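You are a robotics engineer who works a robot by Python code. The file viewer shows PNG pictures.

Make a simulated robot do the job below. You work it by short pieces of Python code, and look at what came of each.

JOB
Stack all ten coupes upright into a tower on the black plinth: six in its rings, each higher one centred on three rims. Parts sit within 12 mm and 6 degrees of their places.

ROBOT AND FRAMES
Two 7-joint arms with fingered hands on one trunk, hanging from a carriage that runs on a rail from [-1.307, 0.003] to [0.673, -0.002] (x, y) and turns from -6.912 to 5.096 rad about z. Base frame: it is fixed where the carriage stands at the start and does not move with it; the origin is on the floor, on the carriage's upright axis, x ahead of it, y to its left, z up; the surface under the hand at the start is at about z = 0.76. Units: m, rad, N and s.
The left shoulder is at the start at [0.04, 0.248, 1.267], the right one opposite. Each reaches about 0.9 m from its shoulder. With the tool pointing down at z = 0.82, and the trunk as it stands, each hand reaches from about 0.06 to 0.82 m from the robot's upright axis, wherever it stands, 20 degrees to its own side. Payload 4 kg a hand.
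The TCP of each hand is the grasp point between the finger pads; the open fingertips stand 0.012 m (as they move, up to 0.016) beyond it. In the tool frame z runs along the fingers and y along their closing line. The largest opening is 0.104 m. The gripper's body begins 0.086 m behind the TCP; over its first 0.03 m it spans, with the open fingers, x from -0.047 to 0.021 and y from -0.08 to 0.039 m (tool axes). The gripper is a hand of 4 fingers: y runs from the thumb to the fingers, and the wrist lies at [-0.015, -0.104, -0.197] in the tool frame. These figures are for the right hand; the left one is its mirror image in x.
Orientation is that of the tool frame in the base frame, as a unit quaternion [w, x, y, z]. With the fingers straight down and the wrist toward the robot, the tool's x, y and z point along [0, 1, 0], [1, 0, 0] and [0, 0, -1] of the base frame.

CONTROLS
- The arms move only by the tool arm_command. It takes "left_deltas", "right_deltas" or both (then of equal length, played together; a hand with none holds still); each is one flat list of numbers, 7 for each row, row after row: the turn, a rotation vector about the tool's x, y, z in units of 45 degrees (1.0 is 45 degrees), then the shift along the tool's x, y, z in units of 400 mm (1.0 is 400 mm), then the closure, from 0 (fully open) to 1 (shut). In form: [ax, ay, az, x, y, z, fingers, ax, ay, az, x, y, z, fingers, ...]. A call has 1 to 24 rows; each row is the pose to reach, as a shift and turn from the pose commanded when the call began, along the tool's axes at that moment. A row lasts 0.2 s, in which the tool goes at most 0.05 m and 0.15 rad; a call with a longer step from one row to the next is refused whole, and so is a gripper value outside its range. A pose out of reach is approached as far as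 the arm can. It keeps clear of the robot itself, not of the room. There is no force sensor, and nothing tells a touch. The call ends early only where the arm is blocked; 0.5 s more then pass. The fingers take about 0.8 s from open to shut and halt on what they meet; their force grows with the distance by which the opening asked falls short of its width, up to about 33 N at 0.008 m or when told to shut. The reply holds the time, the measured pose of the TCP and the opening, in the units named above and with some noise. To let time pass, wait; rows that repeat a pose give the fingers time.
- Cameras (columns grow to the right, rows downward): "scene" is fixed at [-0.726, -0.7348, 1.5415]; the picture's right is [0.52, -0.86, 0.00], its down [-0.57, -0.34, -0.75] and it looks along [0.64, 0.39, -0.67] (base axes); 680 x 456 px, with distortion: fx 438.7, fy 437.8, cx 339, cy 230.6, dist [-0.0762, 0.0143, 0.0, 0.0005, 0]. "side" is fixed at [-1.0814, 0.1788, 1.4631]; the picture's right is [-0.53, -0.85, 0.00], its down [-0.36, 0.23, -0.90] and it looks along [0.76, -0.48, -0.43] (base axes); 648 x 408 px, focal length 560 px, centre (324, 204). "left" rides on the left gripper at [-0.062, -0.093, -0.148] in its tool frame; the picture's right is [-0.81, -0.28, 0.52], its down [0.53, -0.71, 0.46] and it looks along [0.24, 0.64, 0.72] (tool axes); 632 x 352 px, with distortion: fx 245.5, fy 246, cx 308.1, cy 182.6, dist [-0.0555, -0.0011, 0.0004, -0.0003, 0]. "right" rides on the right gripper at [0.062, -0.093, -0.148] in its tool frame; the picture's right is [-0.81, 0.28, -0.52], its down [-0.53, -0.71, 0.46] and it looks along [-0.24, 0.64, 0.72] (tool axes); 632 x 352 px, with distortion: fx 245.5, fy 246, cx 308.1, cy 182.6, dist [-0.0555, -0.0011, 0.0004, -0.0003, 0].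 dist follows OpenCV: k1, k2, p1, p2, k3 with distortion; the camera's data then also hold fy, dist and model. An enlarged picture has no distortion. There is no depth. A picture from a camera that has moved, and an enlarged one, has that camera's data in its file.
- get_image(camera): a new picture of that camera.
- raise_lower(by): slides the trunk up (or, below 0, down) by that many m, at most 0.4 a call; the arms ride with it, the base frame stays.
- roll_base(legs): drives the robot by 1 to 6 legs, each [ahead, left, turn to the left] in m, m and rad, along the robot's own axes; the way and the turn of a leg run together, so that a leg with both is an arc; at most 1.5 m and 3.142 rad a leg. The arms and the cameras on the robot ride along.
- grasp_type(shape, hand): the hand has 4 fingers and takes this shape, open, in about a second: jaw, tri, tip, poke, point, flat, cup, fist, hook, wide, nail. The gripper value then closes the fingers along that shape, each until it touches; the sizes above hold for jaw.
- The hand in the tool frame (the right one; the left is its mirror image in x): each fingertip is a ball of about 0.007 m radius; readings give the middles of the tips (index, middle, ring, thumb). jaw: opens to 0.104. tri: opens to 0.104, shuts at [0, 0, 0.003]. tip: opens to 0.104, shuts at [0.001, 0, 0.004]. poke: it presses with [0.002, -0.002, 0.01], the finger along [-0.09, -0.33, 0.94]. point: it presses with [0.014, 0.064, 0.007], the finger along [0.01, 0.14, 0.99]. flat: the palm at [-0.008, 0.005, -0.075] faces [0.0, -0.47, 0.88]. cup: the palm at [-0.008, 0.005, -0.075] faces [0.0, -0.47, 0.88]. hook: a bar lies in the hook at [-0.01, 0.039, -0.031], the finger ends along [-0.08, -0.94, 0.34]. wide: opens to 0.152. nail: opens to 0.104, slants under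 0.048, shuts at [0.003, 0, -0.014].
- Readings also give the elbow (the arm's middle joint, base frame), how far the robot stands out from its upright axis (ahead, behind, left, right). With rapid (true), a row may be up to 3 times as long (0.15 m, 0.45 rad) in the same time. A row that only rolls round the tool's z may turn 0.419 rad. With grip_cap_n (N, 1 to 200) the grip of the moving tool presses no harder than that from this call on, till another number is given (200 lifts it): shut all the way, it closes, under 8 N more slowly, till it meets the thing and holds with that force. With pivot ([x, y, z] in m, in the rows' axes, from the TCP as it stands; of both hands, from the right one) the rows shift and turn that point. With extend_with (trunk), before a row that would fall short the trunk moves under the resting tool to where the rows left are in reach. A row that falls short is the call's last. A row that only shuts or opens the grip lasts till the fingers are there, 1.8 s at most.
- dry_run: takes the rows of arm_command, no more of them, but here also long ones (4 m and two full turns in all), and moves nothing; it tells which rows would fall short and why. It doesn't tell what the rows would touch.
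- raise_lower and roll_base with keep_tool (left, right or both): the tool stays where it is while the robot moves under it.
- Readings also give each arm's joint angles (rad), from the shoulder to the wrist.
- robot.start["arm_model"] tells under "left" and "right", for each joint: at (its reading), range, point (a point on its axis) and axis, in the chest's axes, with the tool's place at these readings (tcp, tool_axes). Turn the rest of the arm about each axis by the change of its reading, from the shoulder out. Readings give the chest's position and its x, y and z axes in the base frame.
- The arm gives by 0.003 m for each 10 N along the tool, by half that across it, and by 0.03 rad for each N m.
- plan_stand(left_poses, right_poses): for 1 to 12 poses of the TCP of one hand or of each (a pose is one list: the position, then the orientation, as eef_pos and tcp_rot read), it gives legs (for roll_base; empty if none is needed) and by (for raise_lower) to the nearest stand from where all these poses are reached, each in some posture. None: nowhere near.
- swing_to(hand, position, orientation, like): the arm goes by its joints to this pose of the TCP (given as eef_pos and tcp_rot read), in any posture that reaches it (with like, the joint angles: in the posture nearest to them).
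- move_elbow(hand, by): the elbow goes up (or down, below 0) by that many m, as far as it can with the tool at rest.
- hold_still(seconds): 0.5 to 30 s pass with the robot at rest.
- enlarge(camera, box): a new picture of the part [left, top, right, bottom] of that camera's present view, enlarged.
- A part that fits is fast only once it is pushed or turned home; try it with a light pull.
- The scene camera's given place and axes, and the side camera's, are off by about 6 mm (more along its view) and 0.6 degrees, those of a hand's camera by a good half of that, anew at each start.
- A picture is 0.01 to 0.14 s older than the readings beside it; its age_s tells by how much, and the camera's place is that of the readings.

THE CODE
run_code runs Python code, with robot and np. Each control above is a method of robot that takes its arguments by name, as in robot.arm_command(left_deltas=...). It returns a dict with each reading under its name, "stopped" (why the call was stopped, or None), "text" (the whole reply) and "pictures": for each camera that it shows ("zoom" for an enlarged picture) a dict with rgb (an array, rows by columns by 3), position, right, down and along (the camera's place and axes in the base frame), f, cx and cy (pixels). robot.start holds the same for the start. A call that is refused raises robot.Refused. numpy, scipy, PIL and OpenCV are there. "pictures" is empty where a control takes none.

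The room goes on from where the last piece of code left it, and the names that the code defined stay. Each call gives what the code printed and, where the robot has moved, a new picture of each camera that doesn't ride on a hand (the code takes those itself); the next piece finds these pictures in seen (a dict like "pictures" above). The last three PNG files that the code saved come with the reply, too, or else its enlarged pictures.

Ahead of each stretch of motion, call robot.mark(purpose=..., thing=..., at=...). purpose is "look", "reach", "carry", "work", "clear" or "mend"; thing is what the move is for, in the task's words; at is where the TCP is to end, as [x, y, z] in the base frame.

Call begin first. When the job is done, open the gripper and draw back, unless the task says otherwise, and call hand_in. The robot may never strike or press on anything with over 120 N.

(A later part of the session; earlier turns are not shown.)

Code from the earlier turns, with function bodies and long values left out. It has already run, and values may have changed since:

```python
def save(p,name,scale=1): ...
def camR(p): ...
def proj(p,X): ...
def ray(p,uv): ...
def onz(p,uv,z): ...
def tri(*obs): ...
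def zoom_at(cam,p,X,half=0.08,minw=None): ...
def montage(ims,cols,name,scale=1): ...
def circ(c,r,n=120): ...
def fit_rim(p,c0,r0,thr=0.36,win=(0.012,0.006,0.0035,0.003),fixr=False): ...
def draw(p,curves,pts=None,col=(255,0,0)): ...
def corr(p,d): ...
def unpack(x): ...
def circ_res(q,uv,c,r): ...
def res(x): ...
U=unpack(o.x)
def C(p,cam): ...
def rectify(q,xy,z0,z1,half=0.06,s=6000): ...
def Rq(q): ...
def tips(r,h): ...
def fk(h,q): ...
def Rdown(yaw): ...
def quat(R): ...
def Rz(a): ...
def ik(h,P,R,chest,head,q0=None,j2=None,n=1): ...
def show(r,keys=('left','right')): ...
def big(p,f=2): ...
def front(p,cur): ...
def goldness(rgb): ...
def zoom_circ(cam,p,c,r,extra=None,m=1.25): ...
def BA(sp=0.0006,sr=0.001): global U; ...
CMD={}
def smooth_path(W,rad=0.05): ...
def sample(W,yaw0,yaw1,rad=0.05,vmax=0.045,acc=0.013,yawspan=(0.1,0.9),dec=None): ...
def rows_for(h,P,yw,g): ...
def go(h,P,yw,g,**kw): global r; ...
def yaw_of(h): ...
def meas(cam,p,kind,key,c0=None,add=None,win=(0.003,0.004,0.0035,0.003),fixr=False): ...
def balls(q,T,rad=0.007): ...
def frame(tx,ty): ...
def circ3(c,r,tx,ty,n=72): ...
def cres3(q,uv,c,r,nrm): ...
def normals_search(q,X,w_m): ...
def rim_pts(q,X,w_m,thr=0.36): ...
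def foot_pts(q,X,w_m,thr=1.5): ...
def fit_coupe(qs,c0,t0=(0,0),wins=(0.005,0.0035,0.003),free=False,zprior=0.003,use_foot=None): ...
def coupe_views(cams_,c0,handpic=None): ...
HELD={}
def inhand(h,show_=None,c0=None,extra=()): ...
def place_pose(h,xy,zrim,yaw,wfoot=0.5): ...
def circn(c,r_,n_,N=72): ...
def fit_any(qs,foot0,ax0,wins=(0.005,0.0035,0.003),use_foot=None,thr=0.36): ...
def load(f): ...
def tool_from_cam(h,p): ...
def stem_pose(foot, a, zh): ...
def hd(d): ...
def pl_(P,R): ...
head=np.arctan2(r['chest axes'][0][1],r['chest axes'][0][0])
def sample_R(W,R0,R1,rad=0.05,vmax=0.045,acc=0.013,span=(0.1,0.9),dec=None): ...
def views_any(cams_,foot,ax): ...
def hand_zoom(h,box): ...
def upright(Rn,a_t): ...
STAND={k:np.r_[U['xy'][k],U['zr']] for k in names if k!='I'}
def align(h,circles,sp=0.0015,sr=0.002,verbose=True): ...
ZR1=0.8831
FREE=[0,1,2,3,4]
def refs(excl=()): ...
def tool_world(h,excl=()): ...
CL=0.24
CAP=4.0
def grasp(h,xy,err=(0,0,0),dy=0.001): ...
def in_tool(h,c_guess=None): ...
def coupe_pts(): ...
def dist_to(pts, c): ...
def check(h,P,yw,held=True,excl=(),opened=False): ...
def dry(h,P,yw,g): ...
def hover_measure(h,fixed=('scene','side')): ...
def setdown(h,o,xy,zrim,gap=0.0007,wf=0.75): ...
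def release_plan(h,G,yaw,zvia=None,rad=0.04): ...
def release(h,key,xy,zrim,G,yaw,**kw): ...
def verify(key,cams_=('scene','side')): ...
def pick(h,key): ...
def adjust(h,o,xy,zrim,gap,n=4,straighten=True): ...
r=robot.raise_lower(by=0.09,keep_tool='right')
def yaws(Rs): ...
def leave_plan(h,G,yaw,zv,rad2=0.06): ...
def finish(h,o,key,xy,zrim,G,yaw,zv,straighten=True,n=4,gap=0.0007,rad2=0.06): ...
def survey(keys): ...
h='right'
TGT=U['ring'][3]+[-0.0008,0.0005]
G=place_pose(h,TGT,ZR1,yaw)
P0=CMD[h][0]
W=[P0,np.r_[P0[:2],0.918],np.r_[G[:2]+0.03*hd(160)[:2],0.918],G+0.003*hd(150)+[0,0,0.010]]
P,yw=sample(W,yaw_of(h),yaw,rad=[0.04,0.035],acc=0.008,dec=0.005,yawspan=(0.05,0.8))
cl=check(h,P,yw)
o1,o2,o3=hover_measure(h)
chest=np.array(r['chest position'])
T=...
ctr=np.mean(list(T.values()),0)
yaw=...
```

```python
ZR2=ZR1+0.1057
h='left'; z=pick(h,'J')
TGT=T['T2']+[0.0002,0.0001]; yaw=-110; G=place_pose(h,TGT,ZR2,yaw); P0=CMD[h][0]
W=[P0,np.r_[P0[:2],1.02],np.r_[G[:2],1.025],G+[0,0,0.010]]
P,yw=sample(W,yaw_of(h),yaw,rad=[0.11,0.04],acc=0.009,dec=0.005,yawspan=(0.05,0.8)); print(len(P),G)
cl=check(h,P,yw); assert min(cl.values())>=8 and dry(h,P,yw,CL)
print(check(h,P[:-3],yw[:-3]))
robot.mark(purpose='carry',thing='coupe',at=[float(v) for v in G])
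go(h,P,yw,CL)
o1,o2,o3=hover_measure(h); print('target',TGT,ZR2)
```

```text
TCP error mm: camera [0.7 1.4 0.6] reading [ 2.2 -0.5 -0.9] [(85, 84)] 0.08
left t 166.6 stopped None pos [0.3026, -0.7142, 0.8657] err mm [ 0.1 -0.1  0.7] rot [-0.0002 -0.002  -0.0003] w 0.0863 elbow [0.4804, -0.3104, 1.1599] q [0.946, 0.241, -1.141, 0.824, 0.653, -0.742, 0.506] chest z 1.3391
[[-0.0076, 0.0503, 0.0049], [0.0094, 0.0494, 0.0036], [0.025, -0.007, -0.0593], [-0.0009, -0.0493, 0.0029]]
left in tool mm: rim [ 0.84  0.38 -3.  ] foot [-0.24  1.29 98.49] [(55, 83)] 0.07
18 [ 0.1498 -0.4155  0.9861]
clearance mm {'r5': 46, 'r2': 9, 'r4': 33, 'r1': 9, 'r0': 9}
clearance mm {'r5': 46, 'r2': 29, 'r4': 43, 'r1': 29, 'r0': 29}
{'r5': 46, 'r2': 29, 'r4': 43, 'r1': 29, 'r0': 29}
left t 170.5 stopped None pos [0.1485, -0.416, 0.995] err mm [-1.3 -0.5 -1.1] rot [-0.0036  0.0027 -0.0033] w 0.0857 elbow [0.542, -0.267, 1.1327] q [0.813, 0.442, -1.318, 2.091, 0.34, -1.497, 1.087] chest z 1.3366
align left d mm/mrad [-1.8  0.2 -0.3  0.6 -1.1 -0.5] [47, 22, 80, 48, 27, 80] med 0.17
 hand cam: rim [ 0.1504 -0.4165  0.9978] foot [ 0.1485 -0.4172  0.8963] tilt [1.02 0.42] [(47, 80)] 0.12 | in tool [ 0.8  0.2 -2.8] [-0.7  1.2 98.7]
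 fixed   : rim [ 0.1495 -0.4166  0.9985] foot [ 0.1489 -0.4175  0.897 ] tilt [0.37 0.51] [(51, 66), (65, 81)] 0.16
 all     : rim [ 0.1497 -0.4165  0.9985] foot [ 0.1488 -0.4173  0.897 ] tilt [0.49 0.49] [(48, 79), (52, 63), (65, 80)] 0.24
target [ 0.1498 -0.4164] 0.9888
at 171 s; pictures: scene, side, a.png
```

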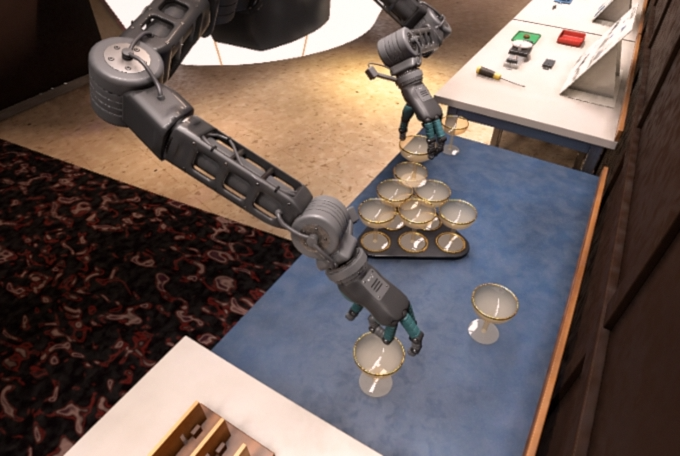

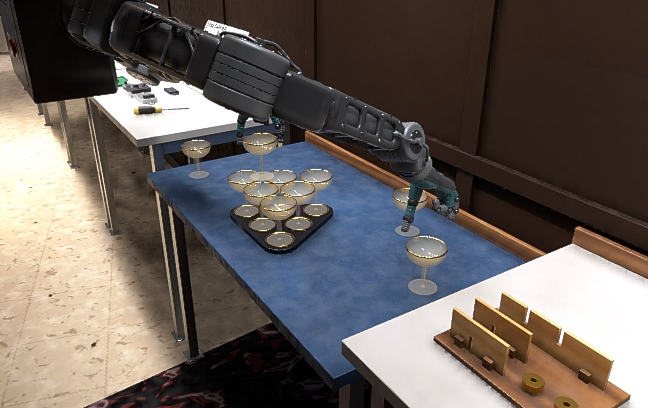

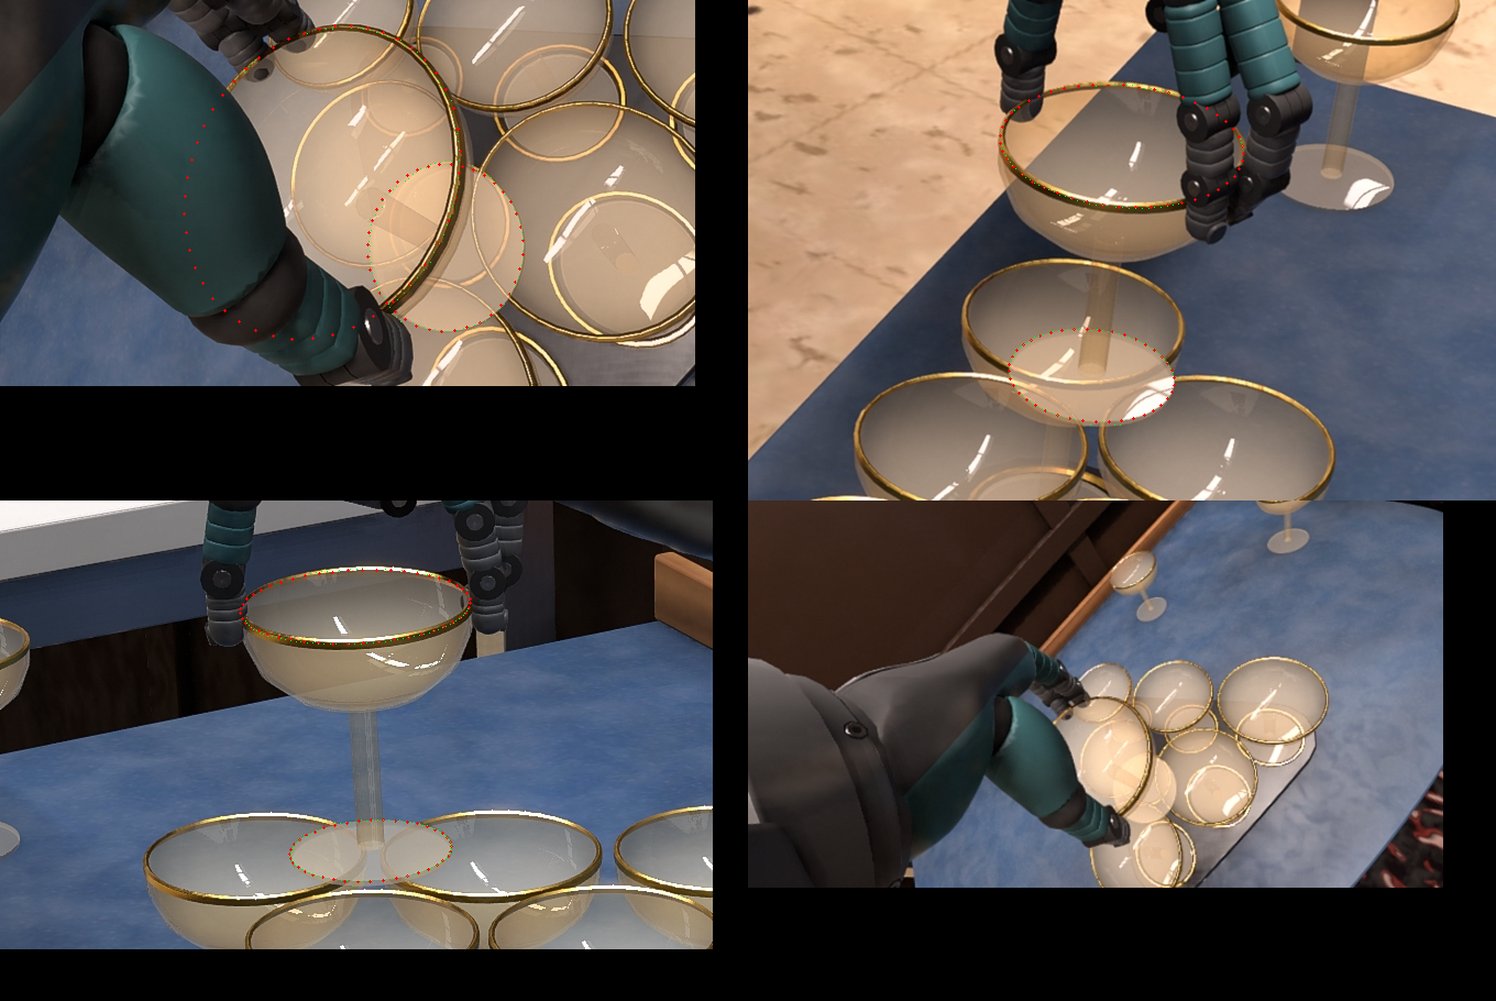

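```python
finish(h,o3,'T2',TGT,ZR2,np.r_[STAND['G'][:2],0.925],-120,1.05,gap=0.001,rad2=0.11)
survey(['T2','r0','r1','r2'])
```

```text
clearance mm {'G': 45}
move mm [ 0.1  0.1 -8.7] turn deg 0.69
left t 171.6 stopped None pos [0.1498, -0.4175, 0.9856] err mm [-0.1 -2.1 -1.8] rot [-0.0076  0.0025 -0.0014] w 0.0857 elbow [0.5423, -0.2648, 1.1312] q [0.806, 0.442, -1.326, 2.075, 0.332, -1.485, 1.084] chest z 1.3366
left t 176.5 stopped None pos [0.5501, -0.388, 0.9238] err mm [-1.8 -1.6 -1.2] rot [-0.0028  0.0049  0.0003] w 0.1008 elbow [0.7548, -0.0563, 1.332] q [0.475, 1.614, -1.171, 2.105, 1.023, -0.319, 0.243] chest z 1.337
T2 rim [ 0.1513 -0.4168  0.9878] foot [ 0.1519 -0.4169  0.8863] tilt [-0.33  0.08] [(86, 54), (101, 68)] 0.19 off mm [ 1.5 -0.4 -1. ]
r0 rim [ 0.1975 -0.389   0.8834] foot [ 0.1982 -0.3893  0.7819] tilt [-0.39  0.16] [(86, 53), (63, 12)] 0.17 off mm [0.1 0.  0.3]
r1 rim [ 0.102  -0.3893  0.8832] foot [ 0.1024 -0.3895  0.7817] tilt [-0.21  0.11] [(57, 41), (78, 7)] 0.2 off mm [-0.1  0.   0.1]
r2 rim [ 0.1493 -0.471   0.8829] foot [ 0.1498 -0.4713  0.7814] tilt [-0.26  0.18] [(74, 40), (56, 58)] 0.19 off mm [ 0.2  0.1 -0.2]
at 177 s; pictures: scene, side, a.png
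```

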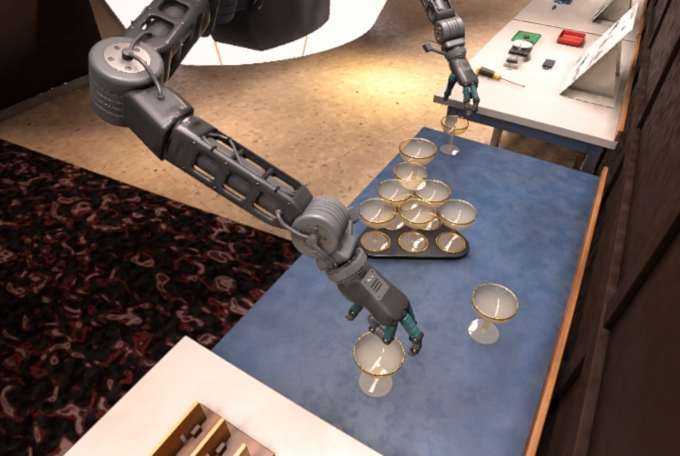

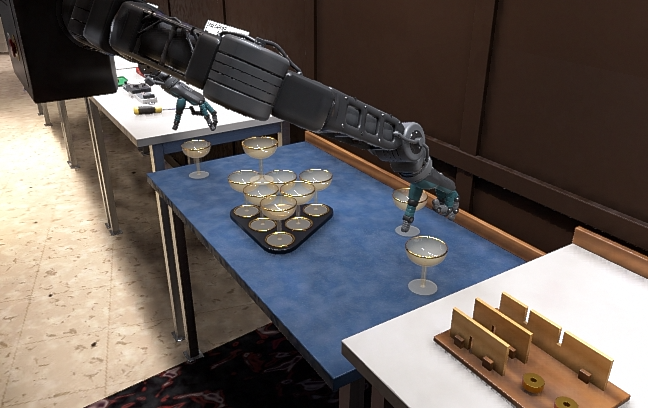

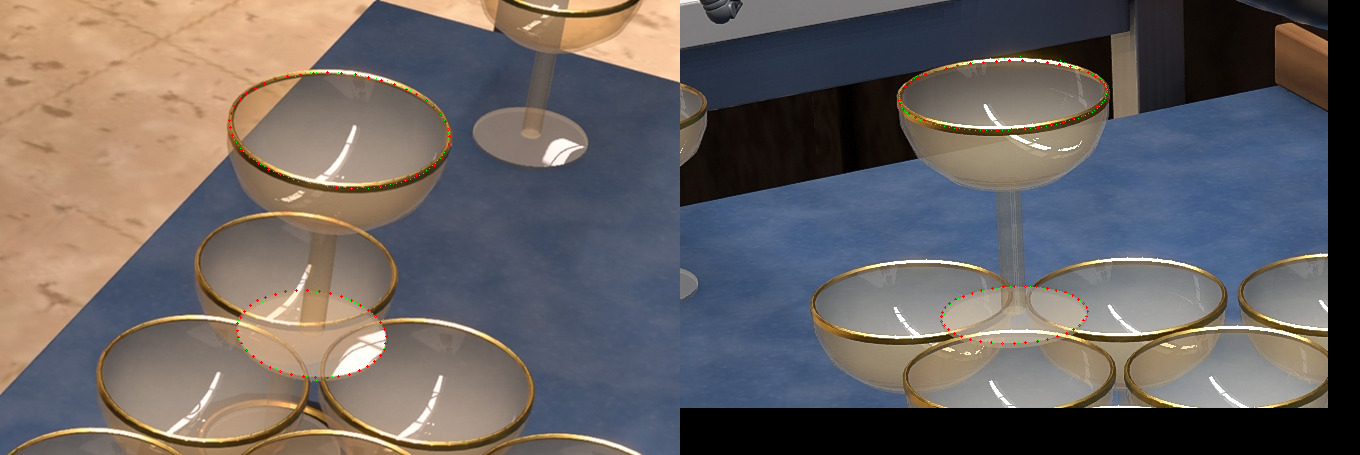

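```python
ZR2=0.9878; STAND['T2'][2]=ZR2
h='right'; z=pick(h,'D')
TGT=T['T3']+[0.0,0.0]; yaw=-82; G=place_pose(h,TGT,ZR2,yaw); P0=CMD[h][0]
W=[P0,np.r_[P0[:2],1.02],np.r_[G[:2]+0.014*hd(190)[:2],1.024],G+0.002*hd(180)+[0,0,0.010]]
P,yw=sample(W,yaw_of(h),yaw,rad=[0.12,0.04],acc=0.009,dec=0.005,yawspan=(0.05,0.8)); print(len(P),G)
cl=check(h,P,yw); assert min(cl.values())>=7 and dry(h,P,yw,CL)
check(h,P[:-3],yw[:-3])
robot.mark(purpose='carry',thing='coupe',at=[float(v) for v in G])
go(h,P,yw,CL)
o1,o2,o3=hover_measure(h); print('target',TGT,ZR2)
```

```text
TCP error mm: camera [1.9 0.1 0.8] reading [ 0.3 -0.2  1.2] [(84, 80)] 0.05
right t 179.0 stopped None pos [-0.3248, -0.5682, 0.8631] err mm [ 0.1 -0.9 -1. ] rot [ 0.002  0.004 -0.002] w 0.087 elbow [-0.3535, -0.1686, 1.2597] q [1.028, 1.183, -1.63, 1.312, 1.23, -0.349, 0.387] chest z 1.3398
[[0.0082, 0.0501, 0.0038], [-0.0093, 0.0496, 0.0041], [-0.0251, -0.0075, -0.0611], [0.0011, -0.049, 0.0037]]
right in tool mm: rim [-1.33  0.06 -4.69] foot [ 2.25 -0.71 96.75] [(63, 82)] 0.09
19 [ 0.055  -0.4166  0.9851]
clearance mm {'r2': 35, 'r4': 8, 'r1': 8, 'r3': 8, 'T2': 10}
clearance mm {'r4': 27, 'r1': 27, 'r3': 27, 'T2': 27}
right t 183.2 stopped None pos [0.0532, -0.4163, 0.9953] err mm [0.2 0.3 0.2] rot [-0.0021  0.0019  0.0016] w 0.083 elbow [-0.3191, -0.2324, 1.2439] q [1.138, 0.965, -1.62, 2.342, 0.468, -1.302, 1.405] chest z 1.335
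align right d mm/mrad [ 1.   1.2  0.5  1.1  0.6 -0. ] [43, 30, 30, 40, 55, 29, 75] med 0.16
 hand cam: rim [ 0.0518 -0.4164  1.0001] foot [ 0.0572 -0.414   0.8988] tilt [-3.05 -1.38] [(48, 73)] 0.13 | in tool [-1.3 -0.1 -4.9] [ 4.2 -2.3 96.4]
 fixed   : rim [ 0.0514 -0.4166  1.    ] foot [ 0.0573 -0.4143  0.8987] tilt [-3.32 -1.34] [(54, 69), (69, 58)] 0.18
 all     : rim [ 0.0516 -0.4166  0.9999] foot [ 0.0573 -0.4142  0.8986] tilt [-3.21 -1.35] [(49, 71), (55, 70), (69, 61)] 0.16
target [ 0.0555 -0.4162] 0.9878
at 183 s; pictures: scene, side, a.png
```

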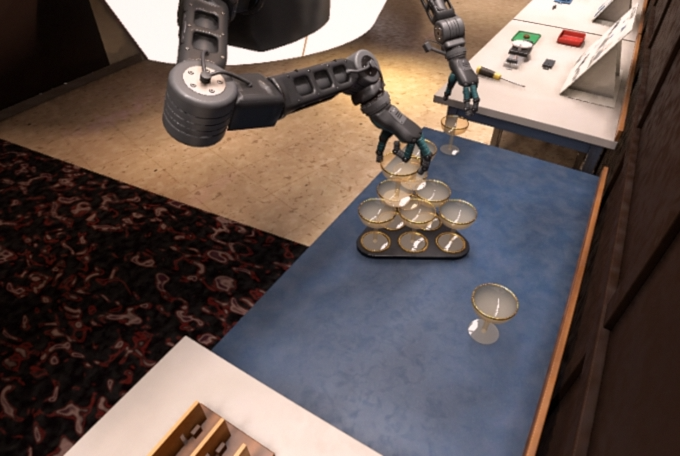

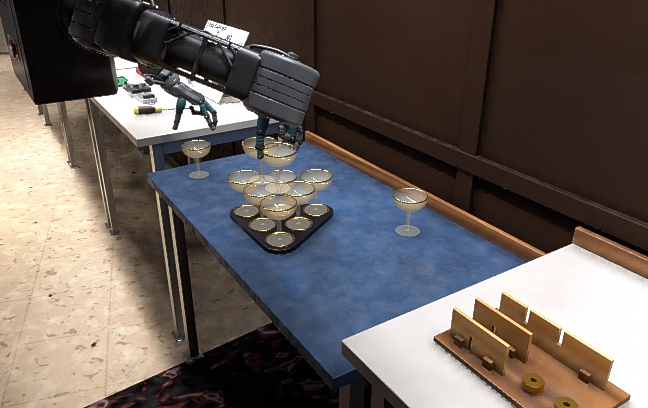

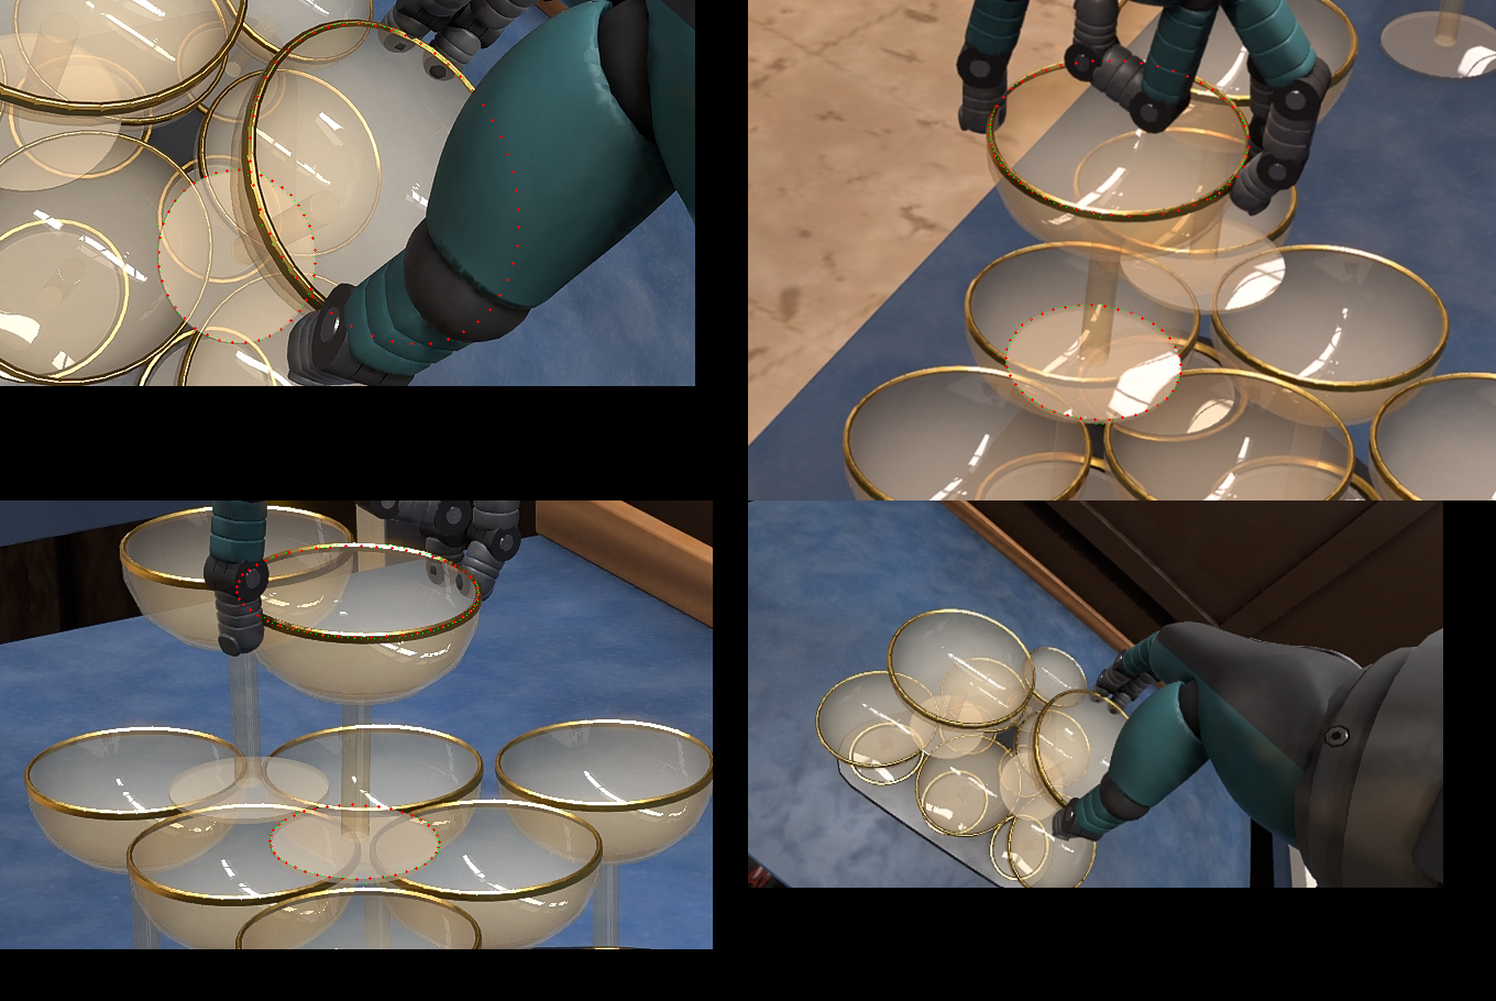

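```python
HELD[h]['rim']=np.array([-0.0013,0,-0.0048])
adjust(h,o3,TGT+[-0.0005,0],ZR2,0.004)
o1,o2,o3=hover_measure(h); print('target',TGT,ZR2)
```

```text
move mm [ 3.1  0.2 -8.2] turn deg 3.48
right t 184.3 stopped None pos [0.0572, -0.4163, 0.987] err mm [1.1 0.1 0.1] rot [-0.0023 -0.0007  0.0015] w 0.083 elbow [-0.3024, -0.2449, 1.2373] q [1.129, 0.911, -1.642, 2.325, 0.415, -1.374, 1.408] chest z 1.335
align right d mm/mrad [ 0.4  2.1 -0.1  0.2  1.  -0.6] [34, 16, 31, 37, 52, 25, 70] med 0.15
 hand cam: rim [ 0.0548 -0.4167  0.9919] foot [ 0.0544 -0.4164  0.8904] tilt [ 0.18 -0.15] [(54, 71)] 0.1 | in tool [-1.3 -0.1 -4.8] [ 4.5 -2.3 96.5]
 fixed   : rim [ 0.0549 -0.4169  0.9917] foot [ 0.055  -0.4167  0.8902] tilt [-0.1  -0.11] [(53, 58), (67, 58)] 0.23
 all     : rim [ 0.0546 -0.4168  0.9919] foot [ 0.0547 -0.4166  0.8904] tilt [-0.01 -0.11] [(54, 73), (52, 53), (65, 57)] 0.21
target [ 0.0555 -0.4162] 0.9878
at 184 s; pictures: scene, side, a.png
```

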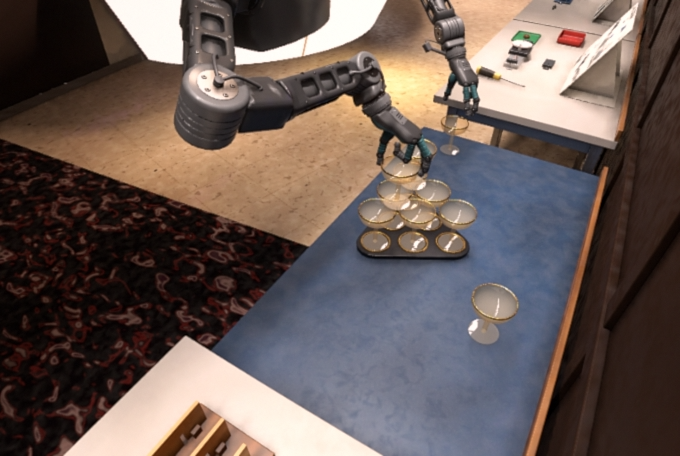

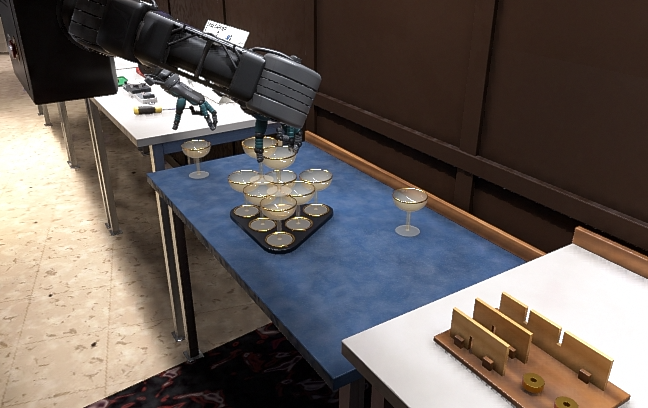

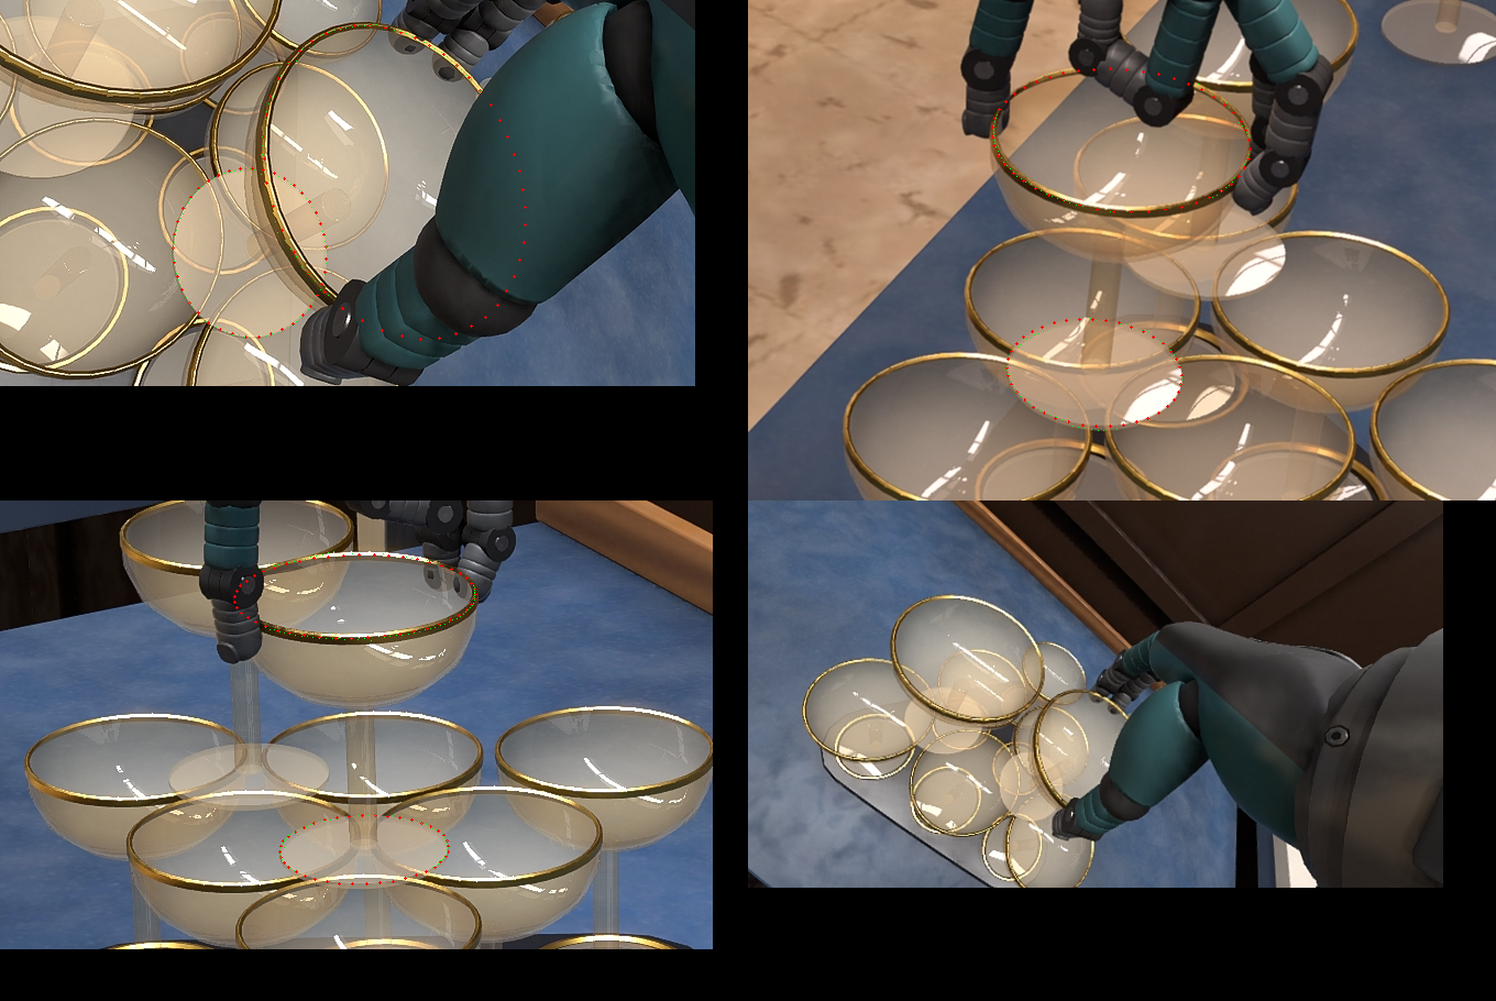

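```python
finish(h,o3,'T3',TGT,ZR2,np.r_[STAND['E'][:2],0.925],-80,1.05,straighten=False,n=3,gap=0.0008,rad2=0.11)
survey(['T3','T2','r3','r4'])
```

```text
clearance mm {'E': 45, 'T2': 43}
move mm [ 0.8  0.4 -3.3] turn deg 0.0
right t 185.1 stopped None pos [0.0571, -0.4161, 0.9831] err mm [ 0.2 -0.1 -0.5] rot [-0.0023 -0.0007  0.0015] w 0.083 elbow [-0.3021, -0.2427, 1.2372] q [1.121, 0.906, -1.648, 2.32, 0.405, -1.372, 1.412] chest z 1.335
right t 189.3 stopped None pos [-0.1023, -0.7105, 0.9251] err mm [ 1.1 -1.6  0.1] rot [ 0.0002 -0.002   0.0003] w 0.0991 elbow [-0.2464, -0.2932, 1.2321] q [1.175, 0.682, -1.503, 1.089, 1.126, -0.653, 0.408] chest z 1.3348
T3 rim [ 0.0553 -0.4153  0.9878] foot [ 0.0559 -0.4155  0.8863] tilt [-0.31  0.13] [(0, 56), (71, 69)] 0.18 off mm [-0.1  1.  -0. ]
T2 rim [ 0.1512 -0.4168  0.9879] foot [ 0.1521 -0.417   0.8864] tilt [-0.55  0.12] [(41, 20), (94, 67)] 0.25 off mm [-0.1  0.   0.1]
r3 rim [ 0.0081 -0.3889  0.8831] foot [ 0.0087 -0.3891  0.7816] tilt [-0.31  0.1 ] [(71, 9), (82, 9)] 0.19 off mm [-0. -0. -0.]
r4 rim [ 0.0562 -0.4702  0.8832] foot [ 0.0565 -0.4707  0.7817] tilt [-0.18  0.28] [(58, 25), (53, 13)] 0.19 off mm [0.1 0.2 0.1]
at 189 s; pictures: scene, side, a.png
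```

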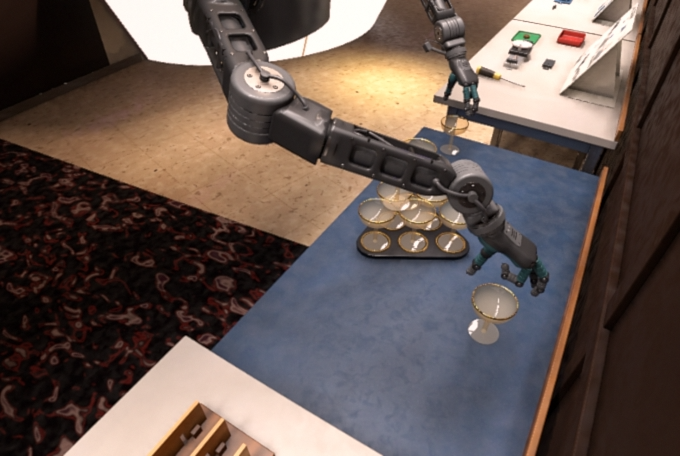

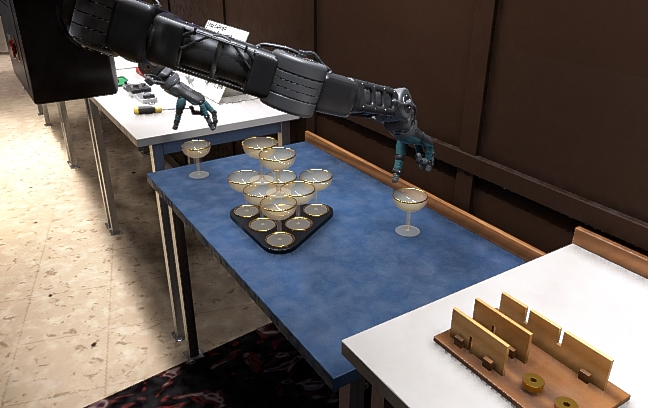

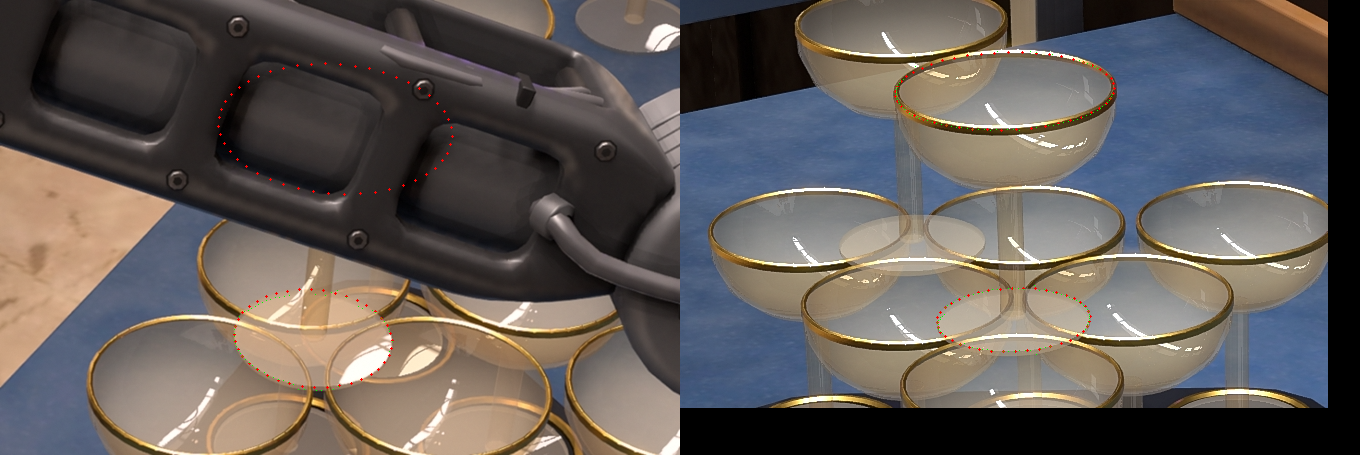

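```python
STAND['T3'][:2]=[0.0553,-0.4153]
h='left'; z=pick(h,'G')
TGT=T['T1']+[0.0,-0.0004]; yaw=-180; G=place_pose(h,TGT,ZR2,yaw); P0=CMD[h][0]
W=[P0,np.r_[P0[:2],1.0],np.r_[0.24,-0.535,1.022],np.r_[G[:2]+0.025*hd(285)[:2],1.022],G+0.003*hd(270)+[0,0,0.010]]
P,yw=sample(W,yaw_of(h),yaw,rad=[0.10,0.06,0.03],acc=0.009,dec=0.005,yawspan=(0.1,0.8)); print(len(P),G)
cl=check(h,P,yw); assert len(P)<=24 and min(cl.values())>=7 and dry(h,P,yw,CL)
check(h,P[:-3],yw[:-3])
robot.mark(purpose='carry',thing='coupe',at=[float(v) for v in G])
go(h,P,yw,CL)
o1,o2,o3=hover_measure(h); print('target',TGT,ZR2)
```

```text
TCP error mm: camera [-1.9  0.1  0.3] reading [-0.5 -0.8 -0.7] [(75, 79)] 0.08
left t 191.5 stopped None pos [0.5523, -0.3869, 0.8646] err mm [-0.6 -0.1 -0.5] rot [-0.0028  0.0049  0.0003] w 0.0914 elbow [0.7503, -0.0713, 1.2905] q [0.417, 1.494, -1.206, 1.976, 0.866, -0.26, 0.321] chest z 1.3348
[[-0.0079, 0.0547, 0.004], [0.009, 0.0489, 0.0036], [0.0255, -0.0065, -0.0547], [0.0001, -0.0539, 0.0023]]
left in tool mm: rim [-6.04 -0.45 -1.54] foot [-6.66 -1.05 99.95] [(64, 81)] 0.09
Traceback (most recent call last):
  File "code63", line 3, in <module>
    h='left'; z=pick(h,'G')
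                ~~~~^^^^^^^
  File "code48", line 14, in pick
    assert 0.08<r[h+'_gripper_width']<0.09 and np.abs(rim-[0,0,-0.003]).max()<0.003 and np.abs(foot[:2]).max()<0.004
           ^^^^^^^^^^^^^^^^^^^^^^^^^^^^^^^^^^^^^^^^^^^^^^^^^^^^^^^^^^^^^^^^^^^^^^^^^^^^^^^^^^^^^^^^^^^^^^^^^^^^^^^^^
AssertionError
at 192 s; pictures: scene, side, 451_zoom.png, 454_zoom.png
```

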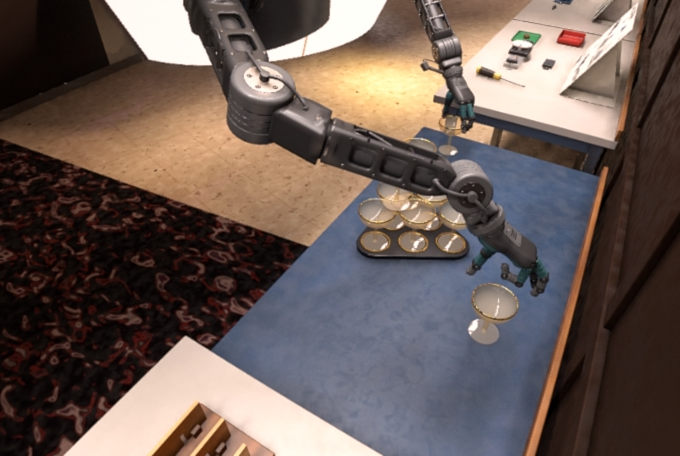

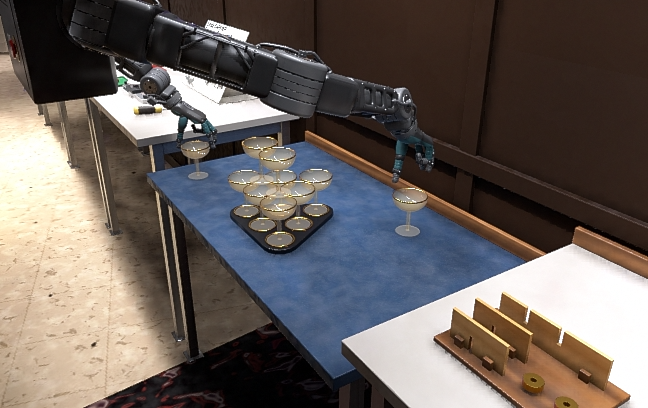

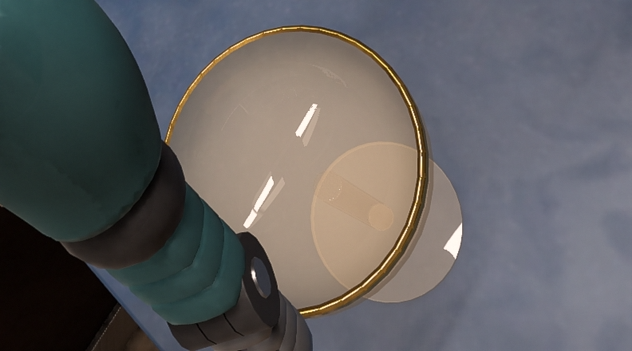

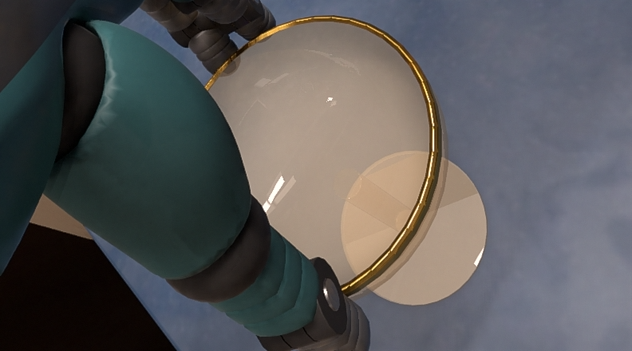

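```python
rim,foot,z,im=in_tool('left',np.array([-0.006,0,-0.002]))
q2=coupe_views(['scene','side'],STAND['G'])
o_,ims=fit_coupe(q2,STAND['G']+[-0.005,0.003,0]); print(o_,STAND['G'])
zt=robot.enlarge(camera='left',box=[230,130,350,197])['pictures']['zoom']
montage([im,zt]+q2,2,'a.png',1.1)
```

```text
left in tool mm: rim [-6.01 -0.34 -1.39] foot [ -6.54  -1.   100.11] [(64, 82)] 0.08
{'rim': array([ 0.5461, -0.382 ,  0.8678]), 'foot': array([ 0.5468, -0.3822,  0.7663]), 'tilt': array([-0.3874,  0.1509]), 'DF': np.float64(0.10150003512411213), 'RF': np.float64(0.03179996478728748), 'n': [(35, 77), (74, 90)], 'med': np.float64(0.17456608819204447)} [ 0.5519 -0.3864  0.8673]
at 192 s; pictures: a.png
```

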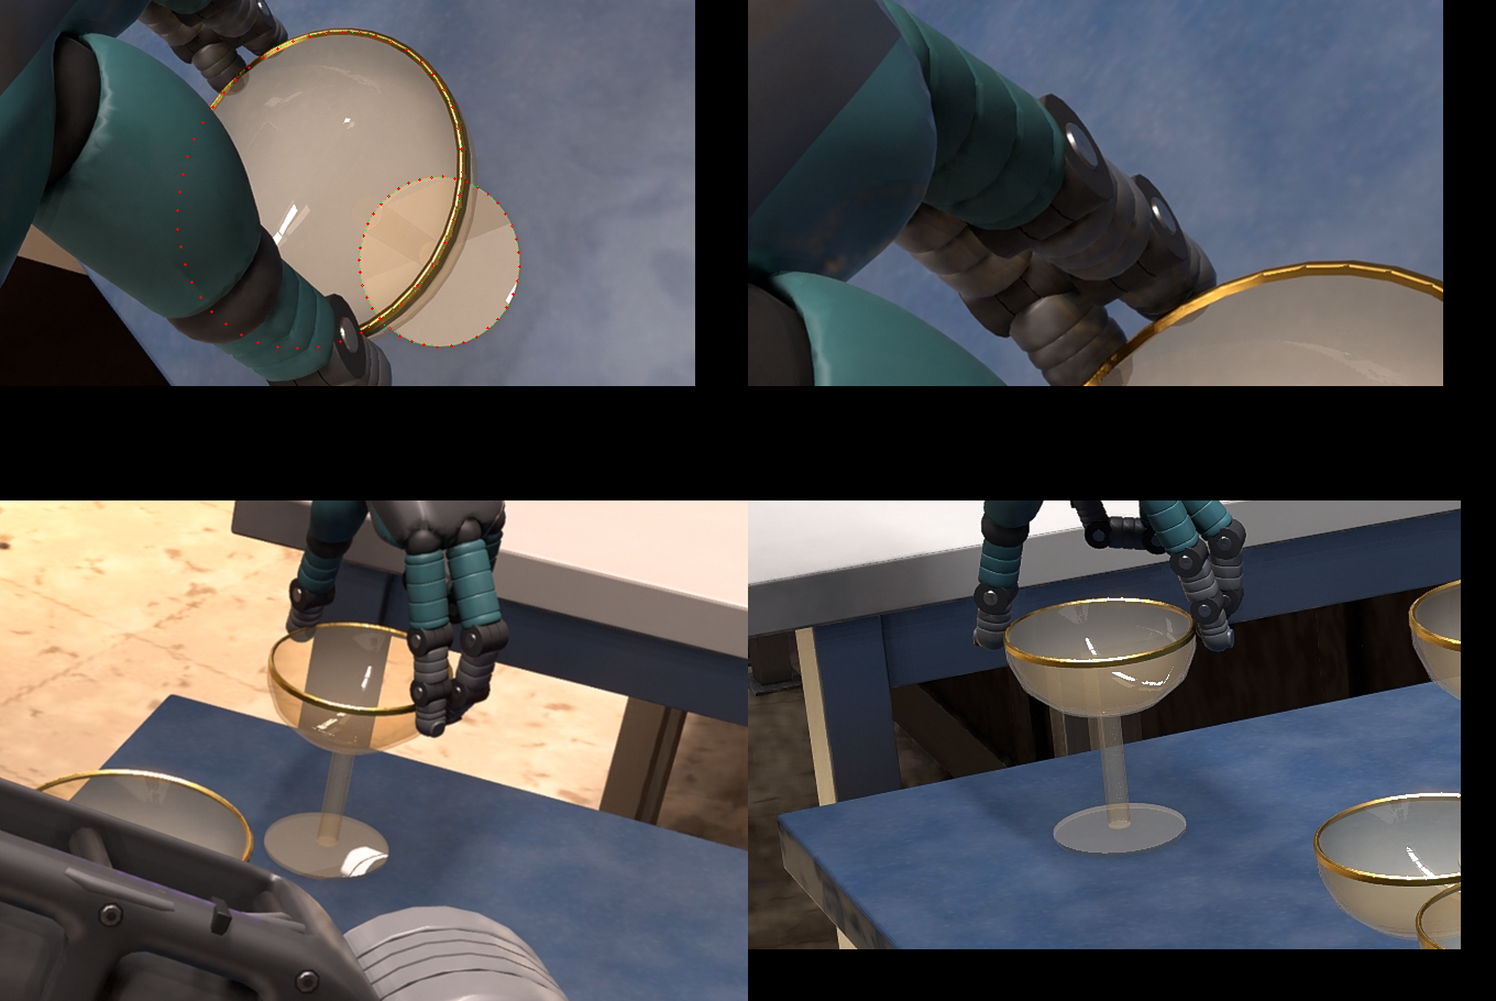

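```python
STAND['G'][:2]=[0.5461,-0.3820]
P0,R0_=CMD[h]; y=yaw_of(h)
G=P0+R0_@np.array([-0.0064,-0.0004,0.0008])
robot.mark(purpose='mend',thing='coupe',at=[float(v) for v in G])
go(h,np.array([P0,P0+(G-P0)*0.6,G]),np.full(3,y),0)
rim,foot,z,im=in_tool('left'); print(r['left_fingertips'])
assert np.abs(rim[:2]).max()<0.002 and r['left_gripper_width']>0.096
go(h,np.array([G]),np.full(1,y),CL,grip_cap_n=CAP); print(r['left_fingertips'])
rim,foot,z2,im=in_tool('left')
montage([z,z2],2,'a.png',1.1)
```

```text
left t 197.4 stopped None pos [0.5472, -0.3834, 0.8639] err mm [-0.4 -0.1 -0.4] rot [-0.0028  0.0049 -0.0036] w 0.0962 elbow [0.7479, -0.0701, 1.2911] q [0.401, 1.491, -1.199, 1.99, 0.798, -0.265, 0.386] chest z 1.3348
left in tool mm: rim [ 0.52 -1.63 -2.86] foot [-0.04 -2.17 98.64] [(55, 85)] 0.08
[[-0.0075, 0.0552, 0.0043], [0.0093, 0.0595, 0.004], [0.0255, -0.0065, -0.0547], [0.001, -0.059, 0.0011]]
left t 199.5 stopped None pos [0.5472, -0.3834, 0.8639] err mm [-0.4 -0.1 -0.4] rot [-0.0014  0.0024  0.0003] w 0.0879 elbow [0.7479, -0.0701, 1.2911] q [0.401, 1.491, -1.199, 1.99, 0.799, -0.265, 0.384] chest z 1.3347
[[-0.0078, 0.0518, 0.0037], [0.0092, 0.0514, 0.0033], [0.0252, -0.0071, -0.0592], [0.0001, -0.0482, 0.0038]]
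left in tool mm: rim [ 0.27  1.94 -3.22] foot [-0.73  2.03 98.27] [(54, 84)] 0.06
at 199 s; pictures: scene, side, a.png
```

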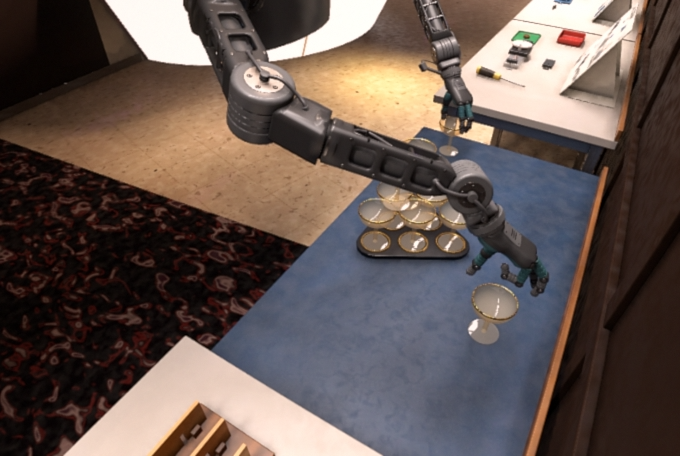

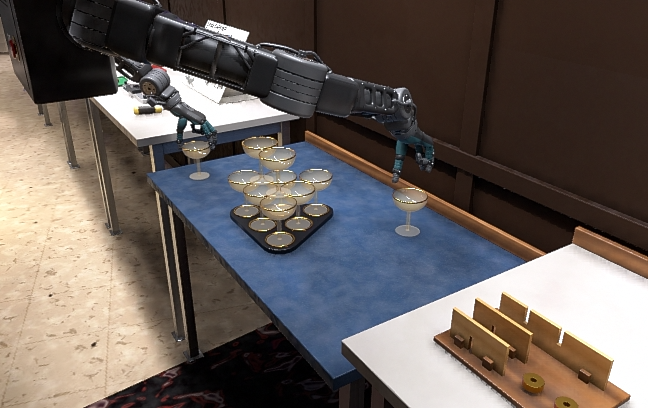

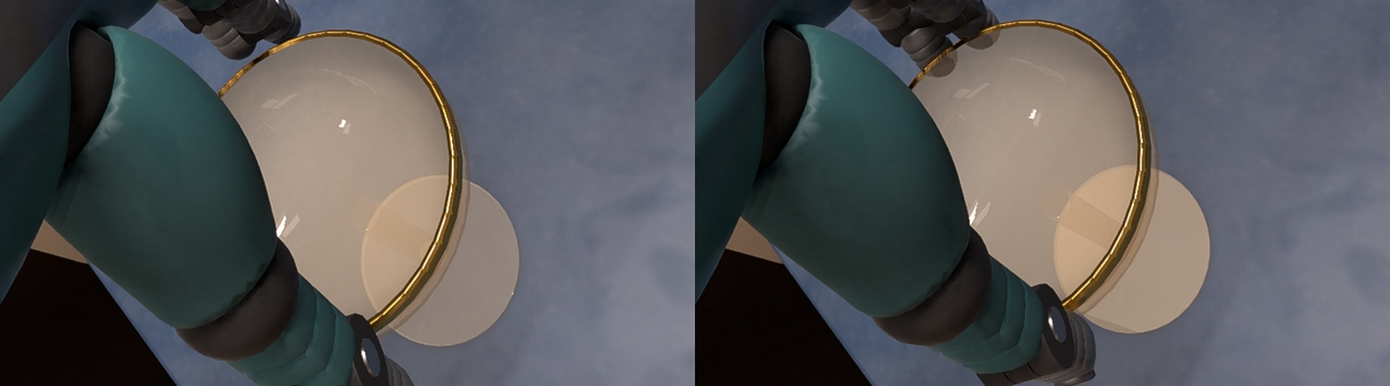

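```python
HELD[h]=dict(rim=np.r_[rim[:2],-0.003],foot=np.r_[foot[:2],0.0985]); del STAND['G']
TGT=T['T1']+[0.0,-0.0004]; yaw=-180; G=place_pose(h,TGT,ZR2,yaw); P0=CMD[h][0]
W=[P0,np.r_[P0[:2],1.0],np.r_[0.24,-0.54,1.022],np.r_[G[:2]+0.025*hd(285)[:2],1.022],G+0.004*hd(270)+[0,0,0.010]]
P,yw=sample(W,yaw_of(h),yaw,rad=[0.10,0.06,0.03],acc=0.008,dec=0.005,yawspan=(0.1,0.8)); print(len(P),G)
cl=check(h,P,yw); assert len(P)<=24 and min(cl.values())>=7 and dry(h,P,yw,CL)
check(h,P[:-3],yw[:-3])
robot.mark(purpose='carry',thing='coupe',at=[float(v) for v in G])
go(h,P,yw,CL)
o1,o2,o3=hover_measure(h); print('target',TGT,ZR2)
```

```text
21 [ 0.1048 -0.499   0.9848]
clearance mm {'r5': 8, 'r2': 8, 'r4': 8, 'r1': 38, 'T2': 9, 'T3': 12}
clearance mm {'r5': 25, 'r2': 25, 'r4': 25, 'T2': 23, 'T3': 32}
left t 204.0 stopped None pos [0.1054, -0.5032, 0.9953] err mm [ 0.6 -0.2  0.5] rot [ 0.0028  0.0057 -0.0014] w 0.0866 elbow [0.4997, -0.3186, 1.1788] q [1.018, 0.3, -1.23, 1.457, 1.374, -1.098, -0.604] chest z 1.3377
align left d mm/mrad [-0.6  0.2 -0.1  0.5  0.4  0.5] [0, 33, 42, 33, 24, 52, 28, 50, 78] med 0.14
 hand cam: rim [ 0.1037 -0.5036  0.997 ] foot [ 0.1048 -0.5049  0.8956] tilt [-0.65  0.78] [(37, 53)] 0.13 | in tool [ 0.4  1.9 -2.7] [ 1.4  0.9 98.8]
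 fixed   : rim [ 0.1033 -0.5033  0.997 ] foot [ 0.105  -0.5054  0.8955] tilt [-0.93  1.19] [(0, 53), (39, 83)] 0.17
 all     : rim [ 0.1034 -0.5033  0.997 ] foot [ 0.1049 -0.5053  0.8955] tilt [-0.84  1.11] [(38, 53), (0, 50), (39, 82)] 0.18
target [ 0.1028 -0.4988] 0.9878
at 204 s; pictures: scene, side, a.png
```

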